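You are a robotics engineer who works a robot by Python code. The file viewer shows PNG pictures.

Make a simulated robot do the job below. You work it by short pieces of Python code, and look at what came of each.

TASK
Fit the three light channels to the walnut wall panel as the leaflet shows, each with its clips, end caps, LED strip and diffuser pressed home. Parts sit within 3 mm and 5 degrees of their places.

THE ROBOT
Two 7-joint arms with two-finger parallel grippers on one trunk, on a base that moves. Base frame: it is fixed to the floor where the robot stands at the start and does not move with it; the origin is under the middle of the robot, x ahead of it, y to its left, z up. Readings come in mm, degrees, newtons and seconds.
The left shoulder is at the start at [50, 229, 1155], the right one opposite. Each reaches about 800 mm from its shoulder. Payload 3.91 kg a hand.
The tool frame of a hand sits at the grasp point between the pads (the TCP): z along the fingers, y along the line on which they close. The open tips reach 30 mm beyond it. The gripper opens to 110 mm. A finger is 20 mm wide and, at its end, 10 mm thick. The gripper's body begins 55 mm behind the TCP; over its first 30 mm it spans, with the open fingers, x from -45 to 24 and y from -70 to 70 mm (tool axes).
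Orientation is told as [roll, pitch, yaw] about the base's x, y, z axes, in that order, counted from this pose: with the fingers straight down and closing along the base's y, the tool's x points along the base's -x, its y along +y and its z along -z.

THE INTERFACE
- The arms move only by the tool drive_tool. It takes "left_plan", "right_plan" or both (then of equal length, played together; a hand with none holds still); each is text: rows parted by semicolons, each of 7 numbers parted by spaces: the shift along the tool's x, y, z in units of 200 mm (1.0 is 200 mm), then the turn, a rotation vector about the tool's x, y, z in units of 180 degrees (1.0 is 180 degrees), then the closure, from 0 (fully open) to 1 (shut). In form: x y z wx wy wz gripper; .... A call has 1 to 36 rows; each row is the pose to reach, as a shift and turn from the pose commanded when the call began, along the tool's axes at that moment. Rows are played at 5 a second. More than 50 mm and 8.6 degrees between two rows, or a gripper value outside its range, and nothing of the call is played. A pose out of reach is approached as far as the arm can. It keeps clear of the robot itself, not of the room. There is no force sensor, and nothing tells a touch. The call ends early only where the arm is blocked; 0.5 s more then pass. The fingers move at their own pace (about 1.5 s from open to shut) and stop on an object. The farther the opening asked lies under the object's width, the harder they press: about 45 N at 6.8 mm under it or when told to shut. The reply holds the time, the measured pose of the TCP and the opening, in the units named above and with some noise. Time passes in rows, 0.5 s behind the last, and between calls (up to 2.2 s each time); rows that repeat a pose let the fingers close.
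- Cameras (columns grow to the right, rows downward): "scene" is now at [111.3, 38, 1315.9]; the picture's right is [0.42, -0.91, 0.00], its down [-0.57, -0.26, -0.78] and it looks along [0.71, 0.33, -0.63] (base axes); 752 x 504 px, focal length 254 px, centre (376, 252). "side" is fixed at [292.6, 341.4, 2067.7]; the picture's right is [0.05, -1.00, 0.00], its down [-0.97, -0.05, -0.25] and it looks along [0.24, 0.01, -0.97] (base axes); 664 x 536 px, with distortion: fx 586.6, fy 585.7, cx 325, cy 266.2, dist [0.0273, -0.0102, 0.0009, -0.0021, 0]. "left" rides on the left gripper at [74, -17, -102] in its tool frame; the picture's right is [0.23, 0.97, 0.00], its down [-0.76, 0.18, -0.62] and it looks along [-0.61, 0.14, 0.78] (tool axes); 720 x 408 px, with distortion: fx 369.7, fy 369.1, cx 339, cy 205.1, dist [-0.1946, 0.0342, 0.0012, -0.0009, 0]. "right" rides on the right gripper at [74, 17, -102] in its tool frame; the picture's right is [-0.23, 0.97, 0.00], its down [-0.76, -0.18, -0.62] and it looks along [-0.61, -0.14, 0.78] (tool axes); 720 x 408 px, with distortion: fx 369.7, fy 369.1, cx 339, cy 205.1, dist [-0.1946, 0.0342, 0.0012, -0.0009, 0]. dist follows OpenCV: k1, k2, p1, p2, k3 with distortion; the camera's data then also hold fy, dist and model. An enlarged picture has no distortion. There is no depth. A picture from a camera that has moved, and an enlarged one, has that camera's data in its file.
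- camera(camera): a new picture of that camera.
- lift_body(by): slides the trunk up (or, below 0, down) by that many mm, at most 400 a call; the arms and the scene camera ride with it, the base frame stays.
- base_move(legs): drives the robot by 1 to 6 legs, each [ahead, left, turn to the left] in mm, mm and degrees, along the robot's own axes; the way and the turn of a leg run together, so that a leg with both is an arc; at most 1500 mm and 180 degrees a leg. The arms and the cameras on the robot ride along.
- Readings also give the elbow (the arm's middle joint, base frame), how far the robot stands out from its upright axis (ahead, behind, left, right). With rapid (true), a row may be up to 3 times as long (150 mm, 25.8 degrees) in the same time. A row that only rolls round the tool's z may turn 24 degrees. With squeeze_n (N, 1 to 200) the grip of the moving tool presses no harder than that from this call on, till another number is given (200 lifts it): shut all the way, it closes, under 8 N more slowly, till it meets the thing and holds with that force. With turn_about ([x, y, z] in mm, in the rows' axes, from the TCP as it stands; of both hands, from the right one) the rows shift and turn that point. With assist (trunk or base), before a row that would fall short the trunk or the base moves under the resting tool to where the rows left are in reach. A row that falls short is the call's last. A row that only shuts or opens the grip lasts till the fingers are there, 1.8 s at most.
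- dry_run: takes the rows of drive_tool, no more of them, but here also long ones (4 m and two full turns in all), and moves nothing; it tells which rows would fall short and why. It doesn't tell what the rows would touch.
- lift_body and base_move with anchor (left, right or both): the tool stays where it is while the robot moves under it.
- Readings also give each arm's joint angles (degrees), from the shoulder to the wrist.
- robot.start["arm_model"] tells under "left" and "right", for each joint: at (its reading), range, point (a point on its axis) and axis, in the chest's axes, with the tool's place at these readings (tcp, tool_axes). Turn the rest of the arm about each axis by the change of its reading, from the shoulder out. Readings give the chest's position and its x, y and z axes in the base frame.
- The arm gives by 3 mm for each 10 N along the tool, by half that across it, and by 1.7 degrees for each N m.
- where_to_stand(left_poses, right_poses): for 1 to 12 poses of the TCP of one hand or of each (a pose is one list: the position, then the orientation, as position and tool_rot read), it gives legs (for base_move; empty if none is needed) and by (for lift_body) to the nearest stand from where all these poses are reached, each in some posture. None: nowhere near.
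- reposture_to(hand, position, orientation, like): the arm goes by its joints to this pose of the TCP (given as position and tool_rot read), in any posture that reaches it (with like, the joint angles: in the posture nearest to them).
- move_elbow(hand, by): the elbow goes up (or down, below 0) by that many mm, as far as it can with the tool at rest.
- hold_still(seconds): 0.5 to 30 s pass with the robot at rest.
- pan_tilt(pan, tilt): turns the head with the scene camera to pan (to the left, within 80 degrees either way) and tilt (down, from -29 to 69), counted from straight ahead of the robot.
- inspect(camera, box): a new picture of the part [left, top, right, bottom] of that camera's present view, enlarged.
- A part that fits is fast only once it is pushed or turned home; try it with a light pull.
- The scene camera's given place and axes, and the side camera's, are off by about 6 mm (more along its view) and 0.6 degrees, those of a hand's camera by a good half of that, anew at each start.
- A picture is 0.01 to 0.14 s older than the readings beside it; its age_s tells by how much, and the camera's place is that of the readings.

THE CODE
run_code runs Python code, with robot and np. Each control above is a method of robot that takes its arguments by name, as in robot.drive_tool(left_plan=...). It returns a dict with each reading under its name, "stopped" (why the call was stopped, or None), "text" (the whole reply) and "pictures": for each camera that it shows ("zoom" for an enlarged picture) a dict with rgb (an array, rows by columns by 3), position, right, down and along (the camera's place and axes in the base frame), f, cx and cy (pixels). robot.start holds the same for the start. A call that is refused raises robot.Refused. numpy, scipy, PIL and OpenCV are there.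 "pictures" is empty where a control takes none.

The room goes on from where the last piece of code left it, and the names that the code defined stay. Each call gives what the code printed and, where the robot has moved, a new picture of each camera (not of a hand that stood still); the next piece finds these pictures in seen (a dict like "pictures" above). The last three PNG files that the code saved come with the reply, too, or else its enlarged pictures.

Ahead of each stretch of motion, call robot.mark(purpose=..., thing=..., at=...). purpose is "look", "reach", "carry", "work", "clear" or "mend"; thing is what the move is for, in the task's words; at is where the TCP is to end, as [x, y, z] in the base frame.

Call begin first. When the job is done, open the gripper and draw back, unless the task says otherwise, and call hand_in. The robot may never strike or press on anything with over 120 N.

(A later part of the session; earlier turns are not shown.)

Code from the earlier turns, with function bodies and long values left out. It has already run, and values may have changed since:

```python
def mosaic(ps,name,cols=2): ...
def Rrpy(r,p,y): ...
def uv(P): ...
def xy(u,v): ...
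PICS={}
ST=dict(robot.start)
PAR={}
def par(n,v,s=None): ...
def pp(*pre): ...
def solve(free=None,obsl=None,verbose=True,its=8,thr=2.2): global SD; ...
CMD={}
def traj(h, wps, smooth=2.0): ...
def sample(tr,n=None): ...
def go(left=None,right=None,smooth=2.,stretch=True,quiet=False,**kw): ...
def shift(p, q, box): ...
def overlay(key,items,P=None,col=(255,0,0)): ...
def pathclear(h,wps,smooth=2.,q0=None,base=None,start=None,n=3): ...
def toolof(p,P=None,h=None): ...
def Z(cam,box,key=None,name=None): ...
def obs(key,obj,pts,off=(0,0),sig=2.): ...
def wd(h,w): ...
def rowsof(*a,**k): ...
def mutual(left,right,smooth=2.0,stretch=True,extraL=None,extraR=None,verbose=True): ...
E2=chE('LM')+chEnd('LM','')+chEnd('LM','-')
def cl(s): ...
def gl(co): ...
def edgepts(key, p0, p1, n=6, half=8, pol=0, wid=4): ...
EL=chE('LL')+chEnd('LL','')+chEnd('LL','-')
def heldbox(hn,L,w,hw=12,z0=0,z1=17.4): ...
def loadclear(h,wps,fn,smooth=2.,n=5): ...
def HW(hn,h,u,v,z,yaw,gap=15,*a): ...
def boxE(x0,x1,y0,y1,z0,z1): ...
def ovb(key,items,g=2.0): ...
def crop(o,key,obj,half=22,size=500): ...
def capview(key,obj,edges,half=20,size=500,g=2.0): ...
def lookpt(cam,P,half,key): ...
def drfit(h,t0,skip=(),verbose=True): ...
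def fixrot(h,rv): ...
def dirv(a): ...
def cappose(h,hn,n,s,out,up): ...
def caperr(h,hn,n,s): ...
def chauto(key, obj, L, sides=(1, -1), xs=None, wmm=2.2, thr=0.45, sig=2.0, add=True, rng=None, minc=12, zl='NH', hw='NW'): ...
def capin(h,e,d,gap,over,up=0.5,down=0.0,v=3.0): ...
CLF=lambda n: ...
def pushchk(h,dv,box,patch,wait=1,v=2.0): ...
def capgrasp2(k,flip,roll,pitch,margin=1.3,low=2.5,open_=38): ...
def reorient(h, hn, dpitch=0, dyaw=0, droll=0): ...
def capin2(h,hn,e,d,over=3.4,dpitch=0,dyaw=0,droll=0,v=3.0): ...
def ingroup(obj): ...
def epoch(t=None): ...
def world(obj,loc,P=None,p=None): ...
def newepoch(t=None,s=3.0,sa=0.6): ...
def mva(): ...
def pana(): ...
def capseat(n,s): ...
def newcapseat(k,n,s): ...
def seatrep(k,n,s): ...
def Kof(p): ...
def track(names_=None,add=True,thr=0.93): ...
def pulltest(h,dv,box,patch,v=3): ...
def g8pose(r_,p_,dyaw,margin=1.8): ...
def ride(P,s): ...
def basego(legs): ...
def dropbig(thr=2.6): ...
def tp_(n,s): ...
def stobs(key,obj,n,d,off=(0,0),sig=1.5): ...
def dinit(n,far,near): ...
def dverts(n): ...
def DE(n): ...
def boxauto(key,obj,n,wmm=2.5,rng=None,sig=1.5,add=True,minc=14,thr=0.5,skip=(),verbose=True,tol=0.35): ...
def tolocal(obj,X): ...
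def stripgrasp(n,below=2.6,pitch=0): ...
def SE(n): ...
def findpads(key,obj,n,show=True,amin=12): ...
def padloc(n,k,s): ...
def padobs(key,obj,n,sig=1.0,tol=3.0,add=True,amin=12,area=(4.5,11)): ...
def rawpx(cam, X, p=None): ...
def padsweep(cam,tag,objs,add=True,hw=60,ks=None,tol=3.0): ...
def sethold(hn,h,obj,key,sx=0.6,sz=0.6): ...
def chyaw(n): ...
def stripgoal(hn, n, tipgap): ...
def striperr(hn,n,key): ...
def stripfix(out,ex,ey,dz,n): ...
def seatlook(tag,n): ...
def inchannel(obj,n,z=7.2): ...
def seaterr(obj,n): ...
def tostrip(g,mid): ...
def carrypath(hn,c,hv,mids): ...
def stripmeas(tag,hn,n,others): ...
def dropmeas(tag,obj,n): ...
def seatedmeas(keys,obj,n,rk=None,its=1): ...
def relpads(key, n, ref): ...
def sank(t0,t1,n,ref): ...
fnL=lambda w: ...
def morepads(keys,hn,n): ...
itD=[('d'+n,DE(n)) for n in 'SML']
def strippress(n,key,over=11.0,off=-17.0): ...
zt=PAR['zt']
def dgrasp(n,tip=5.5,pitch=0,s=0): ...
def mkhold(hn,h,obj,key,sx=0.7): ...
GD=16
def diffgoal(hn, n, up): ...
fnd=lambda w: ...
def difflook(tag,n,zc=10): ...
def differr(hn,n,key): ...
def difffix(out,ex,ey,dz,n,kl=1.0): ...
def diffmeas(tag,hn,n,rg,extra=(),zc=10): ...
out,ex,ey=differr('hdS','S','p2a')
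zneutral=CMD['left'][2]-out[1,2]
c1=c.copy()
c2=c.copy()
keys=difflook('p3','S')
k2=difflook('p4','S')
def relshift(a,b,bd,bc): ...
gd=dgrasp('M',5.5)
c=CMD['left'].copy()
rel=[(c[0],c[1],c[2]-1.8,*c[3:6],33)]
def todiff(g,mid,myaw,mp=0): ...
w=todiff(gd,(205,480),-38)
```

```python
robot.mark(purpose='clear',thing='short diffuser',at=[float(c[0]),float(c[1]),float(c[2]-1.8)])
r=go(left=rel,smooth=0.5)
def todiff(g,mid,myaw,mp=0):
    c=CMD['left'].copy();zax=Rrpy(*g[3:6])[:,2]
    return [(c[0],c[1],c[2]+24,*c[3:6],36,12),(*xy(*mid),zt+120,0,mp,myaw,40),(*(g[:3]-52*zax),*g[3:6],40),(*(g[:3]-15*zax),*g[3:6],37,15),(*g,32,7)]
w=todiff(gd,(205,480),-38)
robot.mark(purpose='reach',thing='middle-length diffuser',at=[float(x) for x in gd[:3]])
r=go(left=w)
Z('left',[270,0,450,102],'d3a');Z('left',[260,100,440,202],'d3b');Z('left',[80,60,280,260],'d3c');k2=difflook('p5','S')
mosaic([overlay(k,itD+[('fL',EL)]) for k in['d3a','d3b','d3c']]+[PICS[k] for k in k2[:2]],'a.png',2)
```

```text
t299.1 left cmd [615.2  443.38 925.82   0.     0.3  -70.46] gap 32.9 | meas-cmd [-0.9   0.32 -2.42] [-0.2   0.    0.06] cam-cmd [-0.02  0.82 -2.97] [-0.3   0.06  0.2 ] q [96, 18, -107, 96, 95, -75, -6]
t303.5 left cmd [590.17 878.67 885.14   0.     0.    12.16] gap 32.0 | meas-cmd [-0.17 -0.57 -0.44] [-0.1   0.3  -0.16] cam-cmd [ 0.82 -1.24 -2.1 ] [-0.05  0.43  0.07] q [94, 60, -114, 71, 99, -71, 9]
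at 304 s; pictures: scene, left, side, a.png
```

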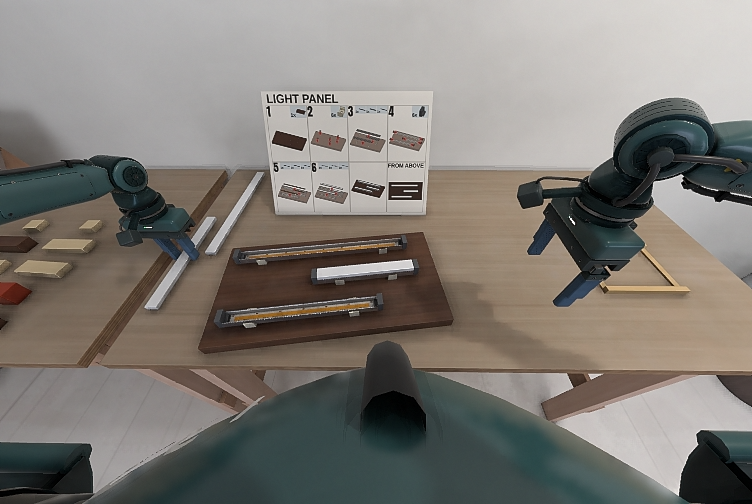

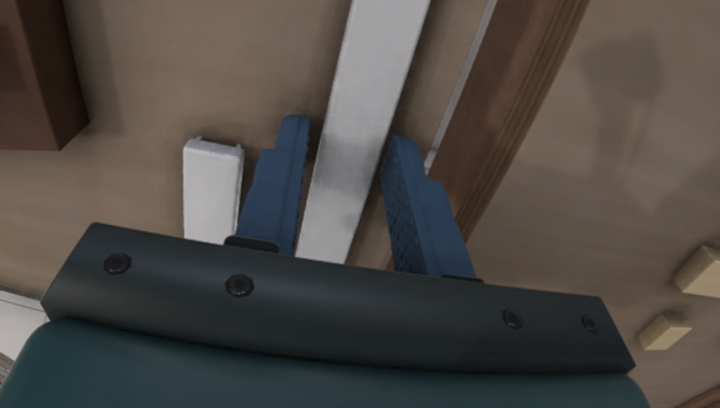

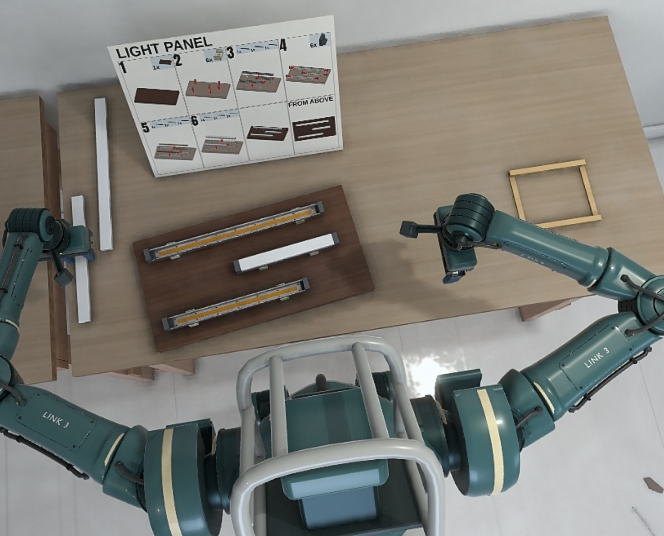

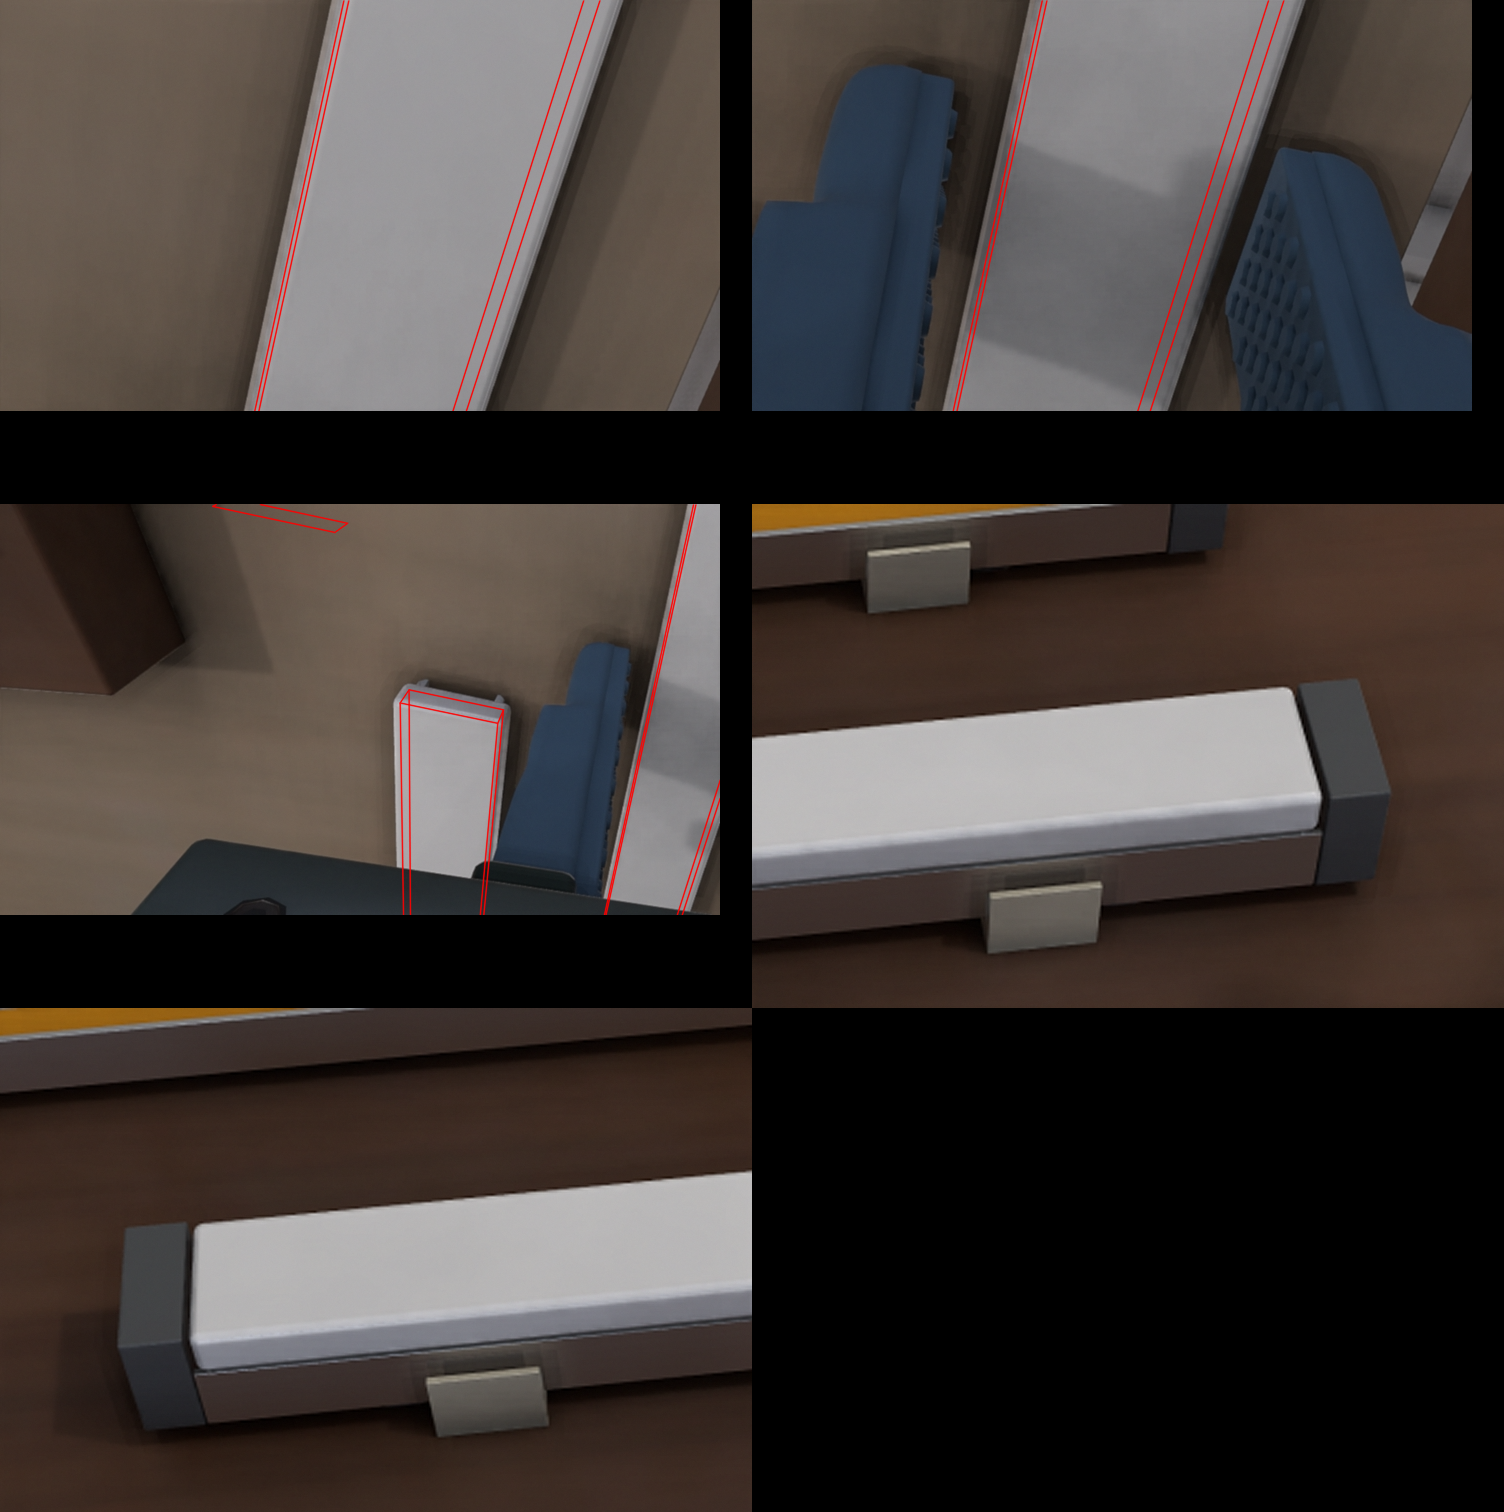

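```python
Z('left',[150,115,280,240],'d3d')
boxauto('d3a','dM','M',wmm=1.5);boxauto('d3b','dM','M',wmm=1.5);boxauto('d3d','dL','L',wmm=1.5,rng=lambda x,y:y<300)
solve(verbose=False);T,R_=toolof(PICS['d3a']);O=world('dM',(0,0,0));print(T-CMD['left'][:3],'offset',(T-O)[:2]@np.array([dirv(12.2)[:2],dirv(102.2)[:2]]).T,'tips',T[2]-30-O[2])
mkhold('hdM','left','dM','d3a');par('hdM.z',-35.5,0.7);par('hdM.x',0,0.8);par('hdM.a',0.05,0.5)
CMD['left'][:3]+=T-CMD['left'][:3];gd=dgrasp('M',5.5)
hv=np.array(diffgoal('hdM','M',16));c=np.r_[gd,GD];print(hv)
wM=[(c[0],c[1],c[2]+34,*c[3:6],GD,16),HW('hdM','left',236,722,zt+72,7,GD),HW('hdM','left',160,575,zt+88,-34,GD),(hv[0],hv[1],hv[2]+17,*hv[3:6],GD),(*hv,GD,8)]
old=CMD['left'].copy();CMD['left']=c
fnd=lambda w:heldbox('hdM',139.5,w,12,0,12.3)
rows=loadclear('left',wM,fnd);m_=mutual(wM,None,extraL=fnd)
CMD['left']=old
print(np.round(rows,0));print([round(float(fnd(w)[:,2].min()-zt)) for w in rows])
```

```text
d3a dM side+H 12/12 [-0.3 -0.3 -0.3]; side-B 13/13 [0.3 0.3 0.3]
d3b dM side+H 16/16 [-0.2 -0.1 -0.3]; side-B 16/16 [0.2 0.3 0.3]
d3d dL side+B 9/9 [-0.1 -0.1 -0.1]; side-H 10/10 [-0.   0.   0.1]; end-B 5/5 [0.  0.1]
[-0.09 -0.75 -0.64] offset [-0.25 -0.74] tips 4.860617471624437
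hdM [  0.43   0.79 -34.86] [ 0.09  0.09 -0.31]
[502.01 535.71 940.63  -0.     0.31 -70.5 ]
rows 17 ikerr 0.0 q [ 90.  45. -97. 126.  86. -84.  -1.] [((94.5, 0), ('body', 'table')), ((108.6, 5), ('load', 'board')), ((130.0, 0), ('cam', 'table')), ((133.5, 0), ('flange', 'table')), ((145.0, 6), ('load', 'strut'))]
mutual [458 458 458 458 458 458 458 441 411 378 337 301 270 255 256 260 261]
[[590. 879. 889.   0.   0.  12.  16.]
 [590. 879. 900.   0.   0.  12.  16.]
 [589. 875. 920.   0.   0.  11.  16.]
 [583. 861. 944.   0.   0.   7.  16.]
 [574. 835. 959.  -0.   0.   0.  16.]
 [566. 804. 963.  -0.   0.  -8.  16.]
 [557. 772. 966.  -0.   0. -16.  16.]
 [549. 741. 969.  -0.   0. -24.  16.]
 [540. 709. 971.  -0.   0. -32.  16.]
 [532. 675. 970.  -0.   0. -40.  16.]
 [524. 638. 967.  -0.   0. -48.  16.]
 [516. 602. 964.  -0.   0. -56.  16.]
 [508. 566. 960.  -0.   0. -64.  16.]
 [503. 542. 955.  -0.   0. -69.  16.]
 [502. 536. 948.  -0.   0. -71.  16.]
 [502. 536. 943.  -0.   0. -71.  16.]
 [502. 536. 941.  -0.   0. -71.  16.]]
[3, 15, 35, 59, 74, 78, 81, 84, 86, 85, 82, 79, 75, 70, 63, 57, 55]
at 304 s; pictures: 1531_zoom.png
```

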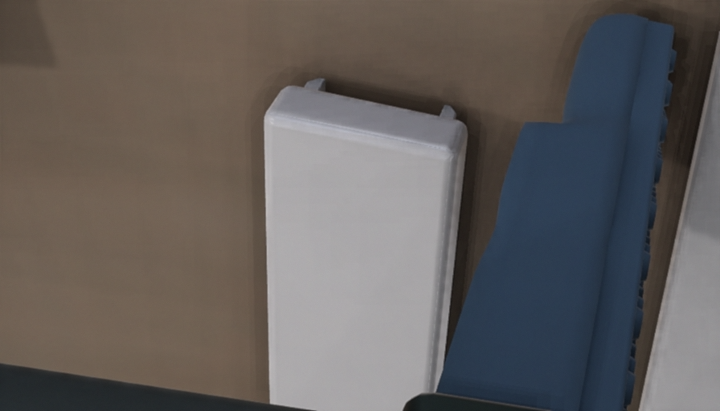

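```python
r=go(left=[(*gd,GD),('wait',1)],smooth=0.5)
assert 20<ST['left_finger_gap']<25
robot.mark(purpose='carry',thing='middle-length diffuser',at=[float(x) for x in hv[:3]])
r=go(left=wM)
keys=difflook('q1','M');itA=[('hdM',DE('M')),('fM',E2)]
mosaic([overlay(k,itA) for k in keys],'a.png',2)
```

```text
t304.3 left cmd [590.17 878.7  885.14   0.     0.    12.15] gap 22.6 | meas-cmd [ 0.33  1.   -0.34] [-0.1   0.3  -0.15] cam-cmd [ 2.27  0.98 -0.91] [0.1  0.31 0.1 ] q [93, 60, -114, 71, 99, -71, 9]
t308.1 left cmd [502.01 535.71 940.63  -0.     0.31 -70.5 ] gap 22.6 | meas-cmd [-0.11 -0.21  0.57] [-0.3   0.19 -0.2 ] cam-cmd [ 0.18 -0.16 -0.54] [-0.23  0.19  0.04] q [102, 43, -111, 126, 90, -75, -1]
at 308 s; pictures: scene, left, side, a.png
```

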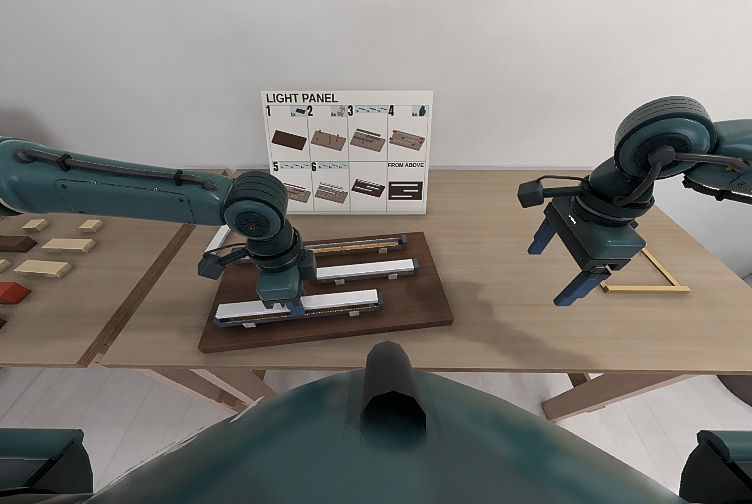

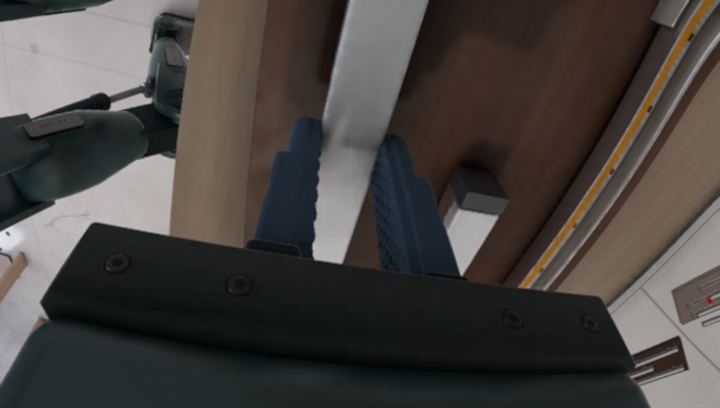

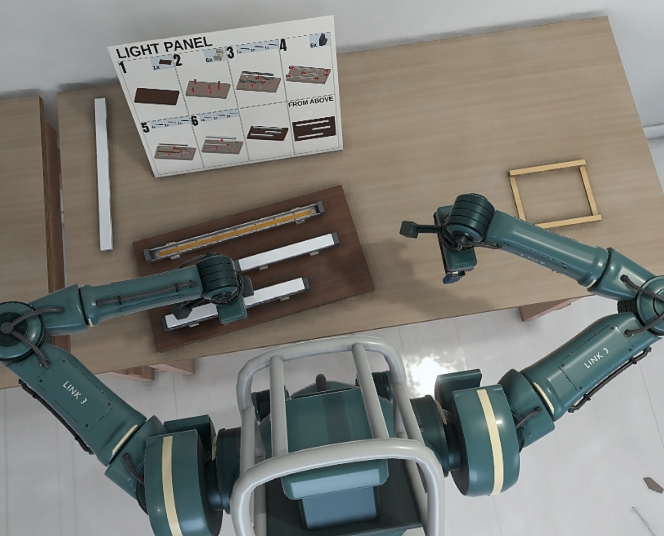

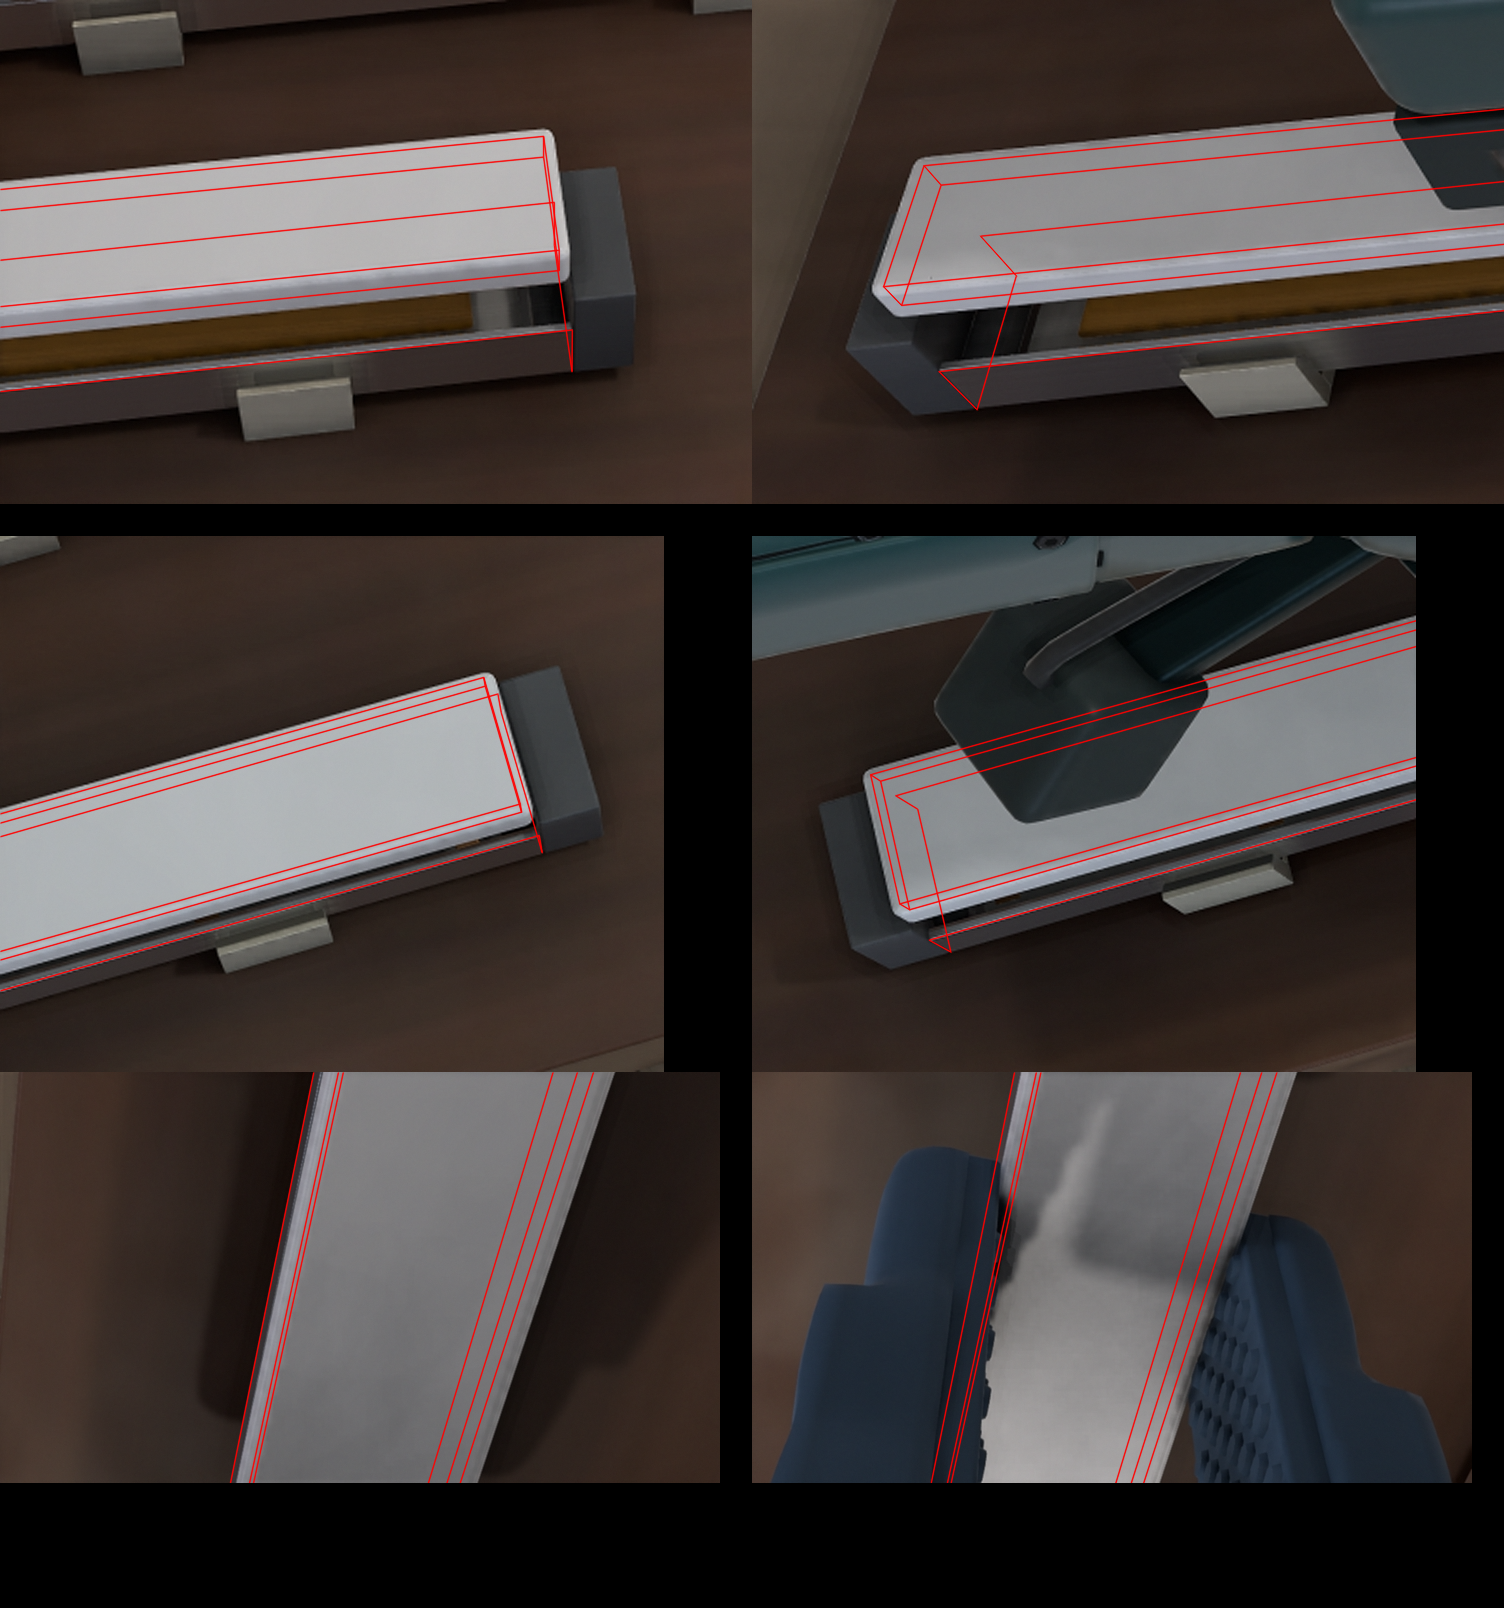

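```python
rgM=[lambda x,y:True,lambda x,y:x<620,lambda x,y:True,lambda x,y:x<175 or x>480 or y>310]
for k,f_ in zip(keys[:4],rgM): boxauto(k,'hdM','M',wmm=1.3,rng=f_)
boxauto('q1a','hdM','M',wmm=1.0)
for k,s in zip(keys[:4],(1,-1,1,-1)): chauto(k,'fM','LM',sides=(-1,),wmm=1.0,xs=s*np.arange(70,137,6.))
obs('q1scener','fM',[(('LM','-NW','NH'),(572,329))],(0,0),1.5);obs('q1scenel','fM',[(('-LM','-NW','NH'),(940-752,370))],(0,0),1.5)
Z('left',[520,0,720,290],'q1d');chauto('q1d','fL','LL',wmm=1.8)
solve(verbose=False);out,ex,ey=differr('hdM','M','q1a');pp('hdM');print(toolof(PICS['q1a'])[0]-CMD['left'][:3])
```

```text
q1scener hdM end+H 5/5 [-0.1 -0.1]; side+H 28/28 [0.3 0.2 0.2]; side-B 28/28 [-0.2 -0.2 -0.2]
q1scenel hdM side+H 22/22 [0.1 0.1 0.1]; side-B 23/23 [-0.2 -0.2 -0.2]; end-H 5/5 [-0.1 -0.1]
q1sider hdM end+H 5/5 [-0.1 -0.1]; side+H 25/25 [0.7 0.6 0.6]; side-B 28/28 [-0.6 -0.6 -0.5]
q1sidel hdM side+H 11/11 [0.6 0.6 0.5]; side-B 23/23 [-0.5 -0.4 -0.4]; end-H 5/5 [0.2 0.1]
q1a hdM side+H 12/12 [-0.1 -0.2 -0.2]; side-B 12/13 [ 0.  -0.  -0.7]
q1scener fM -1 n 12 / 12 dev mm [0.07 0.07 0.07 0.17]
q1scenel fM -1 n 12 / 12 dev mm [0.08 0.07 0.16 0.15]
q1sider fM -1 n 12 / 12 dev mm [-0.12 -0.2  -0.11 -0.11]
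q1sidel fM -1 n 12 / 12 dev mm [-0.11 -0.11 -0.11 -0.04]
q1d fL 1 n 31 / 31 dev mm [-0.68 -0.58 -0.71 -0.83]
q1d fL -1 n 32 / 32 dev mm [0.24 0.26 0.   0.  ]
left end/centre/right end: axial [0.27 0.26 0.26] lateral [-0.48 -0.97 -1.45] over seat [17.63 16.99 16.35] roll -0.40
hdM.x=0.08(0.63); hdM.y=-0.08(0.16); hdM.z=-35.00(0.44); hdM.a=0.07(0.12); hdM.r=-0.14(0.64); hdM.p=-0.22(0.19)
[-0.61 -0.51  0.46]
at 308 s; pictures: 1547_zoom.png
```

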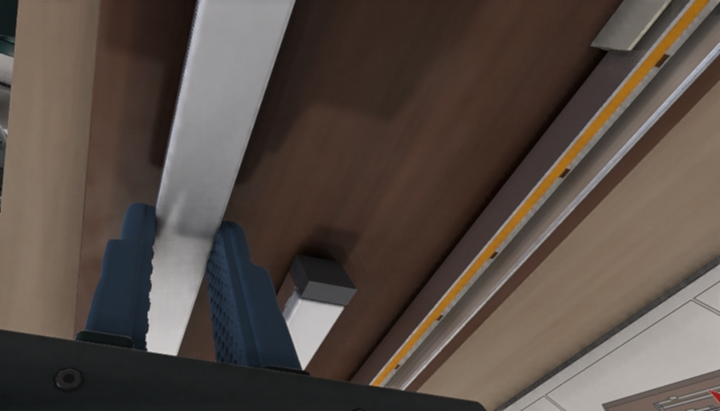

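```python
def diffdown(hn,n,out,ex,ey,to=5.0,kl=0.95,kp=1.0):
    d,dy=difffix(out,ex,ey,0,n,kl);dp=kp*np.degrees((out[2,2]-out[0,2])/(2*PAR['L'+n]))
    c=reorient('left',hn,dpitch=dp,dyaw=dy);c[:3]+=d;c1=c.copy();c1[2]-=max(0.5,out[1,2]-14);c2=c.copy();c2[2]-=out[1,2]-to
    print('dp %.2f dy %.2f'%(dp,dy),d)
    return go(left=[(*c1,2.5),(*c2,3.5)],smooth=0.5)
r=diffdown('hdM','M',out,ex,ey)
rgM=[lambda x,y:True,lambda x,y:x<610,lambda x,y:True,lambda x,y:x<175 or x>490 or y>320]
keys=diffmeas('q2','hdM','M',rgM,[([520,0,720,290],'L')])
solve(verbose=False);out,ex,ey=differr('hdM','M','q2a')
mosaic([PICS[k] for k in keys],'a.png',2)
```

```text
dp -0.26 dy 0.20 [0.78 0.56 0.  ]
t309.6 left cmd [502.73 536.41 928.64  -0.     0.05 -70.3 ] gap 22.6 | meas-cmd [-0.83  0.59  1.06] [-0.1   1.15 -0.1 ] cam-cmd [0.31 1.7  0.39] [-0.02  1.27 -0.07] q [101, 42, -112, 126, 88, -75, 0]
q2scener hdM end+H 5/5 [0.2 0.2]; side+H 28/28 [ 0.1 -0.2 -0.3]; side-B 28/28 [-0.1  0.1  0.4]
q2scenel hdM side+H 19/19 [-1.2 -1.2 -1.2]; side-B 21/21 [1.1 1.2 1.2]; end-H 5/5 [-0.8 -0.9]
q2sider hdM end+H 5/5 [-0.   0.1]; side+H 25/25 [ 0.3  0.1 -0. ]; side-B 27/27 [-0.2 -0.1  0.1]
q2sidel hdM side+H 11/11 [-0.7 -0.7 -1.1]; side-B 21/21 [0.8 1.  1.1]; end-H 5/5 [-0.3 -0.4]
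q2a hdM side+H 12/12 [-0.1 -0.2 -0.2]; side-B 13/13 [0.1 0.1 0.2]
q2o0 fL 1 n 27 / 27 dev mm [1.4  1.17 1.03 0.8 ]
q2o0 fL -1 n 29 / 29 dev mm [-1.8  -1.52 -1.57 -1.48]
left end/centre/right end: axial [-1.66 -1.69 -1.71] lateral [0.87 0.51 0.16] over seat [8.88 6.35 3.82] roll -0.20
at 310 s; pictures: scene, left, side, a.png
```

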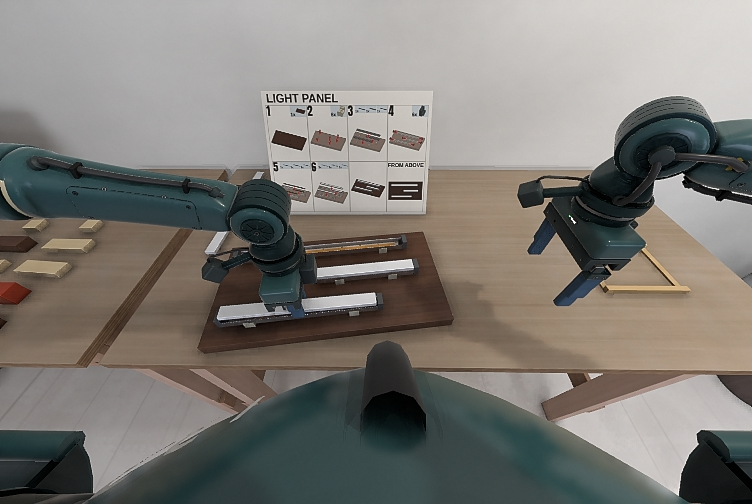

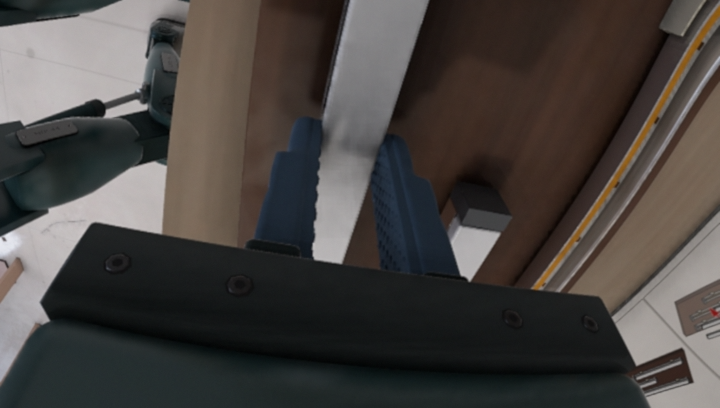

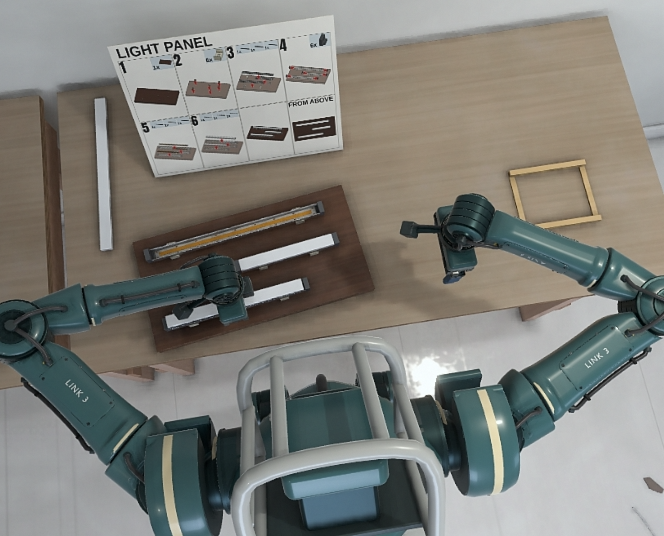

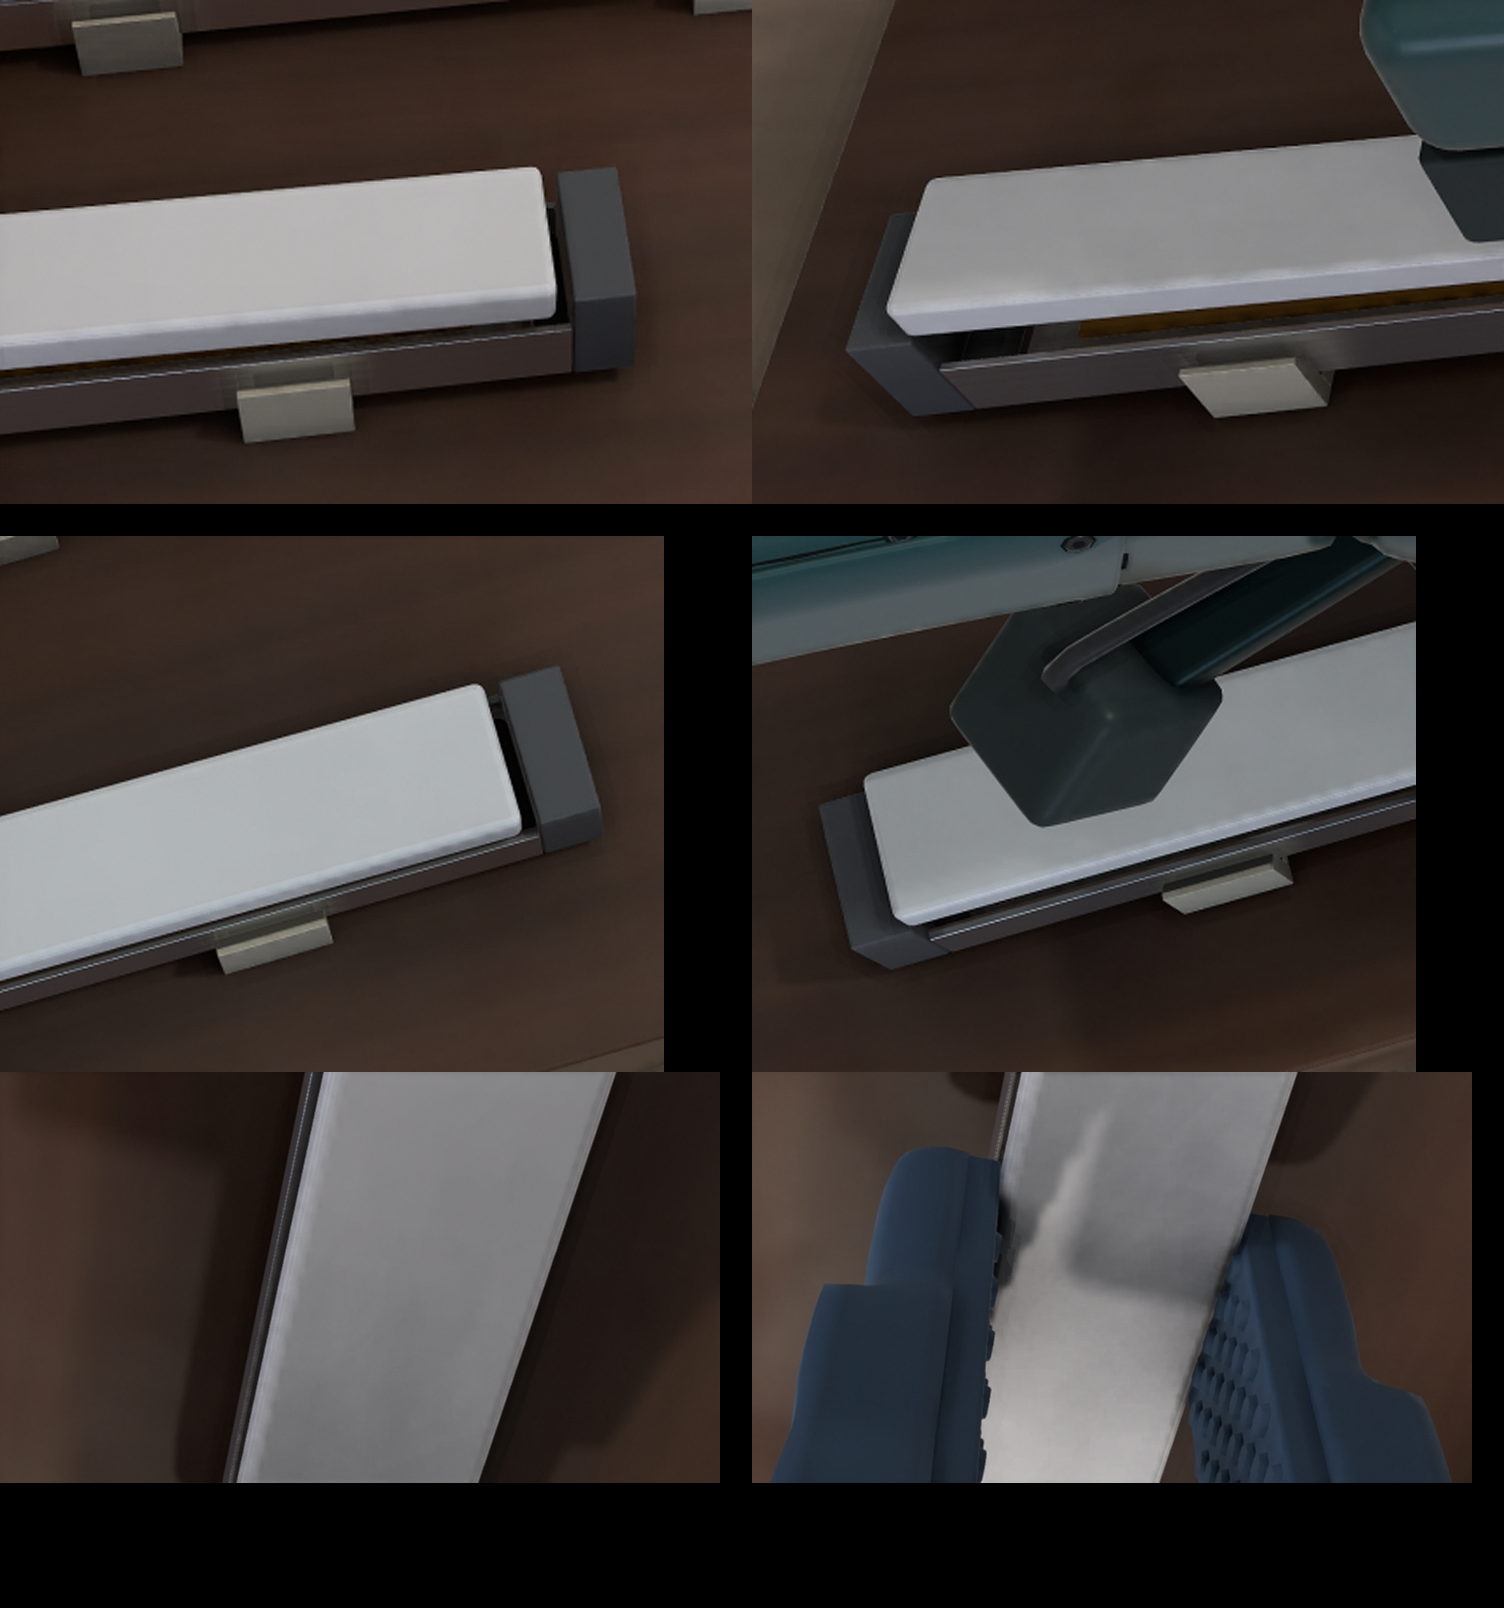

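```python
c=CMD['left'].copy();c[:3]+=1.15*ex-0.4*ey;c[5]+=0.12;c1=c.copy();c1[2]+=4.2
robot.mark(purpose='mend',thing='middle-length diffuser',at=[float(x) for x in c[:3]])
r=go(left=[(*c1,3),('wait',1),(*c,3)],smooth=0.5)
keys=diffmeas('q3','hdM','M',rgM,[([520,0,720,290],'L')])
solve(verbose=False);out,ex,ey=differr('hdM','M','q3a')
mosaic([PICS[k] for k in keys],'a.png',2)
```

```text
t310.8 left cmd [502.74 535.2  928.64  -0.     0.05 -70.18] gap 22.6 | meas-cmd [-0.94  0.9   0.06] [-0.3   0.25 -0.02] cam-cmd [-0.38  1.02 -2.26] [-0.28  0.37  0.19] q [100, 43, -112, 126, 88, -74, -1]
q3scener hdM end+H 5/5 [0.2 0.2]; side+H 28/28 [-0.  -0.1 -0.2]; side-B 29/29 [0.  0.1 0.2]
q3scenel hdM side+H 20/20 [-0.6 -0.6 -0.6]; side-B 21/21 [0.6 0.7 0.6]; end-H 5/5 [0.  0.1]
q3sider hdM end+H 5/5 [-0.  0.]; side+H 25/25 [-0.4 -0.4 -0.4]; side-B 28/28 [0.4 0.5 0.5]
q3sidel hdM side+H 10/10 [-0.6 -0.7 -0.7]; side-B 18/23 [0.8 0.8 0.8]; end-H 5/5 [0.2 0.2]
q3a hdM side+H 12/12 [-0.1 -0.1 -0.1]; side-B 13/13 [0.1 0.1 0.1]
q3o0 fL 1 n 26 / 27 dev mm [-0.23 -0.29 -0.35 -0.4 ]
q3o0 fL -1 n 29 / 29 dev mm [-0.23 -0.25 -0.32 -0.37]
left end/centre/right end: axial [-0.27 -0.27 -0.27] lateral [0.17 0.48 0.78] over seat [4.37 4.05 3.74] roll -0.38
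at 311 s; pictures: scene, side, a.png
```

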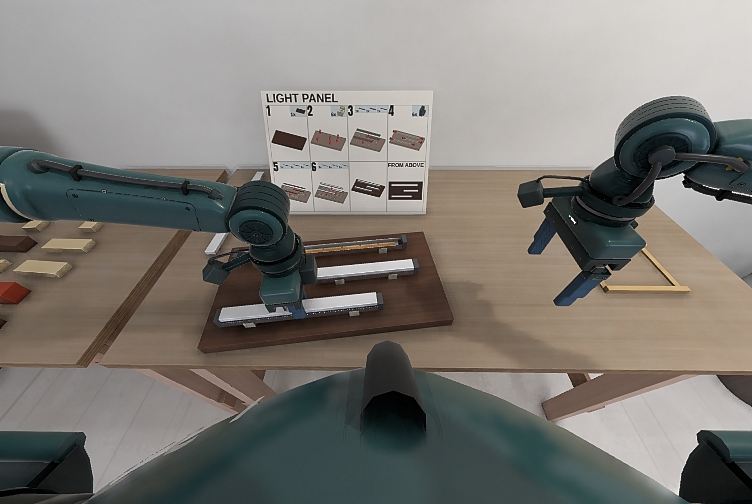

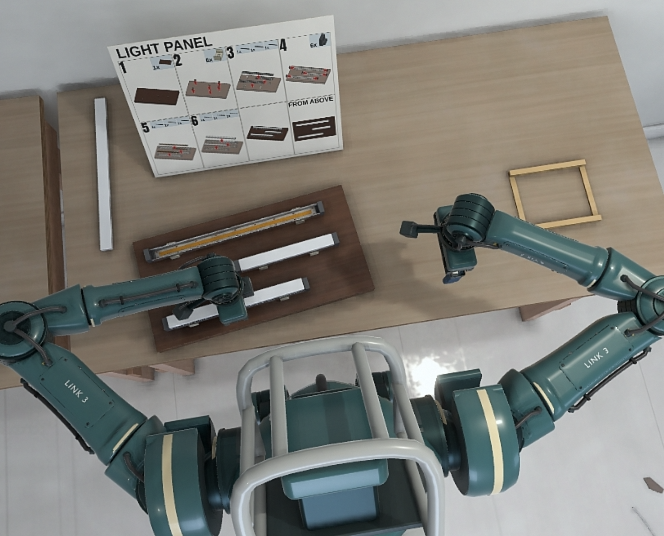

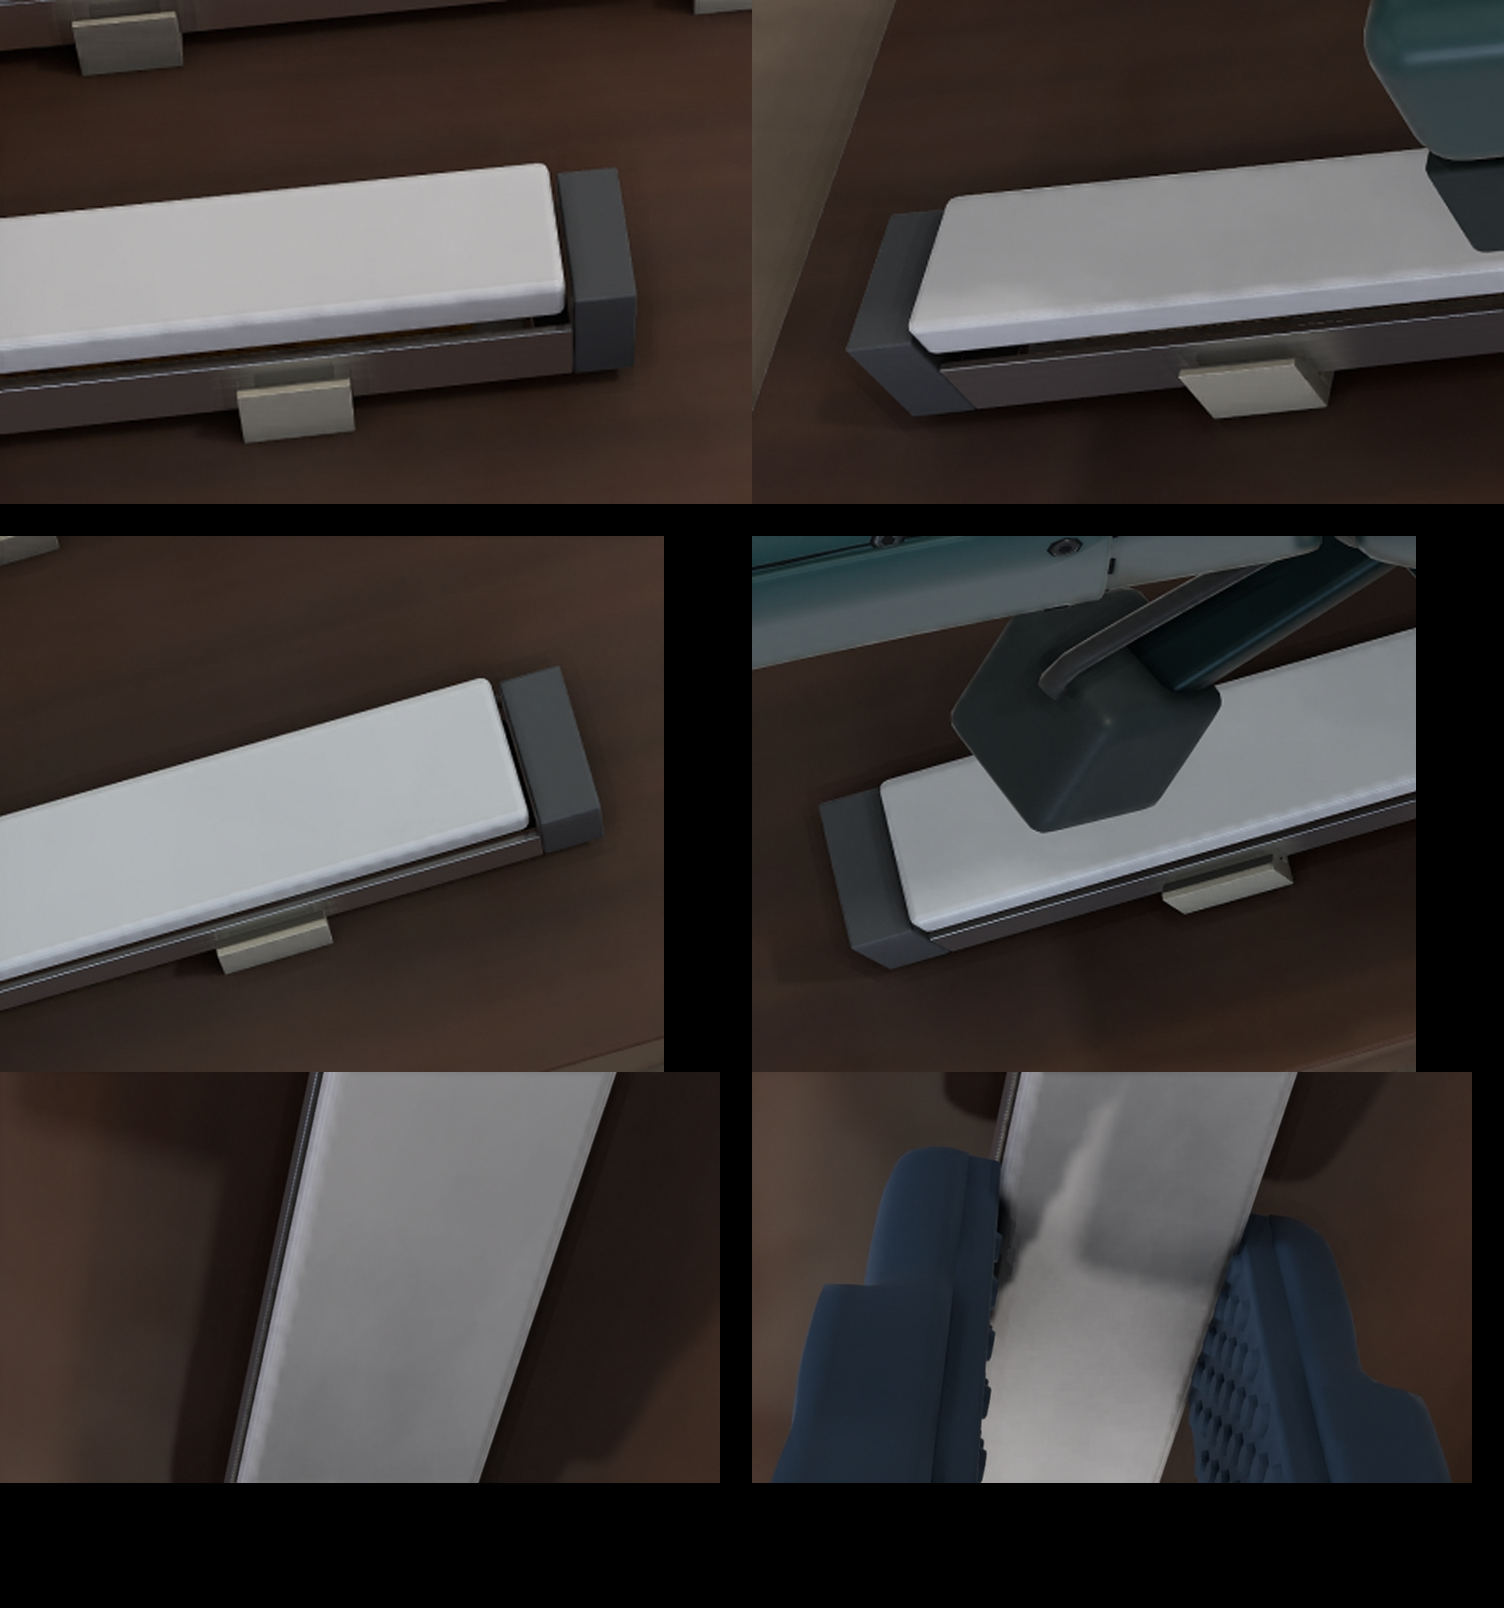

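```python
def diffpress(hn,n,out,ex,ey,name,over=11.5,extra=np.zeros(3)):
    global zneutral,cneutral
    d,dy=difffix(out,ex,ey,0,n,1.0);dp=np.degrees((out[2,2]-out[0,2])/(2*PAR['L'+n]))
    c=reorient('left',hn,dpitch=dp,dyaw=dy);c[:3]+=d;zneutral=c[2]-out[1,2];cneutral=c.copy();cneutral[2]=zneutral
    c1=c.copy();c1[2]-=max(0.5,out[1,2]-3);c2=cneutral.copy();c2[2]-=over;c2[:3]+=extra
    robot.mark(purpose='work',thing=name,at=[float(x) for x in cneutral[:3]])
    return go(left=[(*c1,2),(*cneutral,3.5),(*c2,3.5),('wait',1)],smooth=0.5)
r=diffpress('hdM','M',out,ex,ey,'middle-length diffuser')
keys=difflook('q4','M');mosaic([PICS[k] for k in keys],'a.png',2);o=track(add=False)
```

```text
t312.3 left cmd [502.35 534.85 913.09  -0.    -0.08 -70.31] gap 22.6 | meas-cmd [ 0.25  1.45 10.11] [ 0.2   0.18 -0.19] cam-cmd [ 1.81  0.21 10.69] [0.18 0.14 0.15] q [100, 43, -112, 126, 87, -74, 0]
{'S1': [-0.99, 15.68, 0.95], 'S2': [-1.36, 10.1, 0.95], 'M2': [2.19, 14.04, 0.92], 'L1': [-3.86, 23.62, 0.99]}
at 312 s; pictures: scene, left, side, a.png
```

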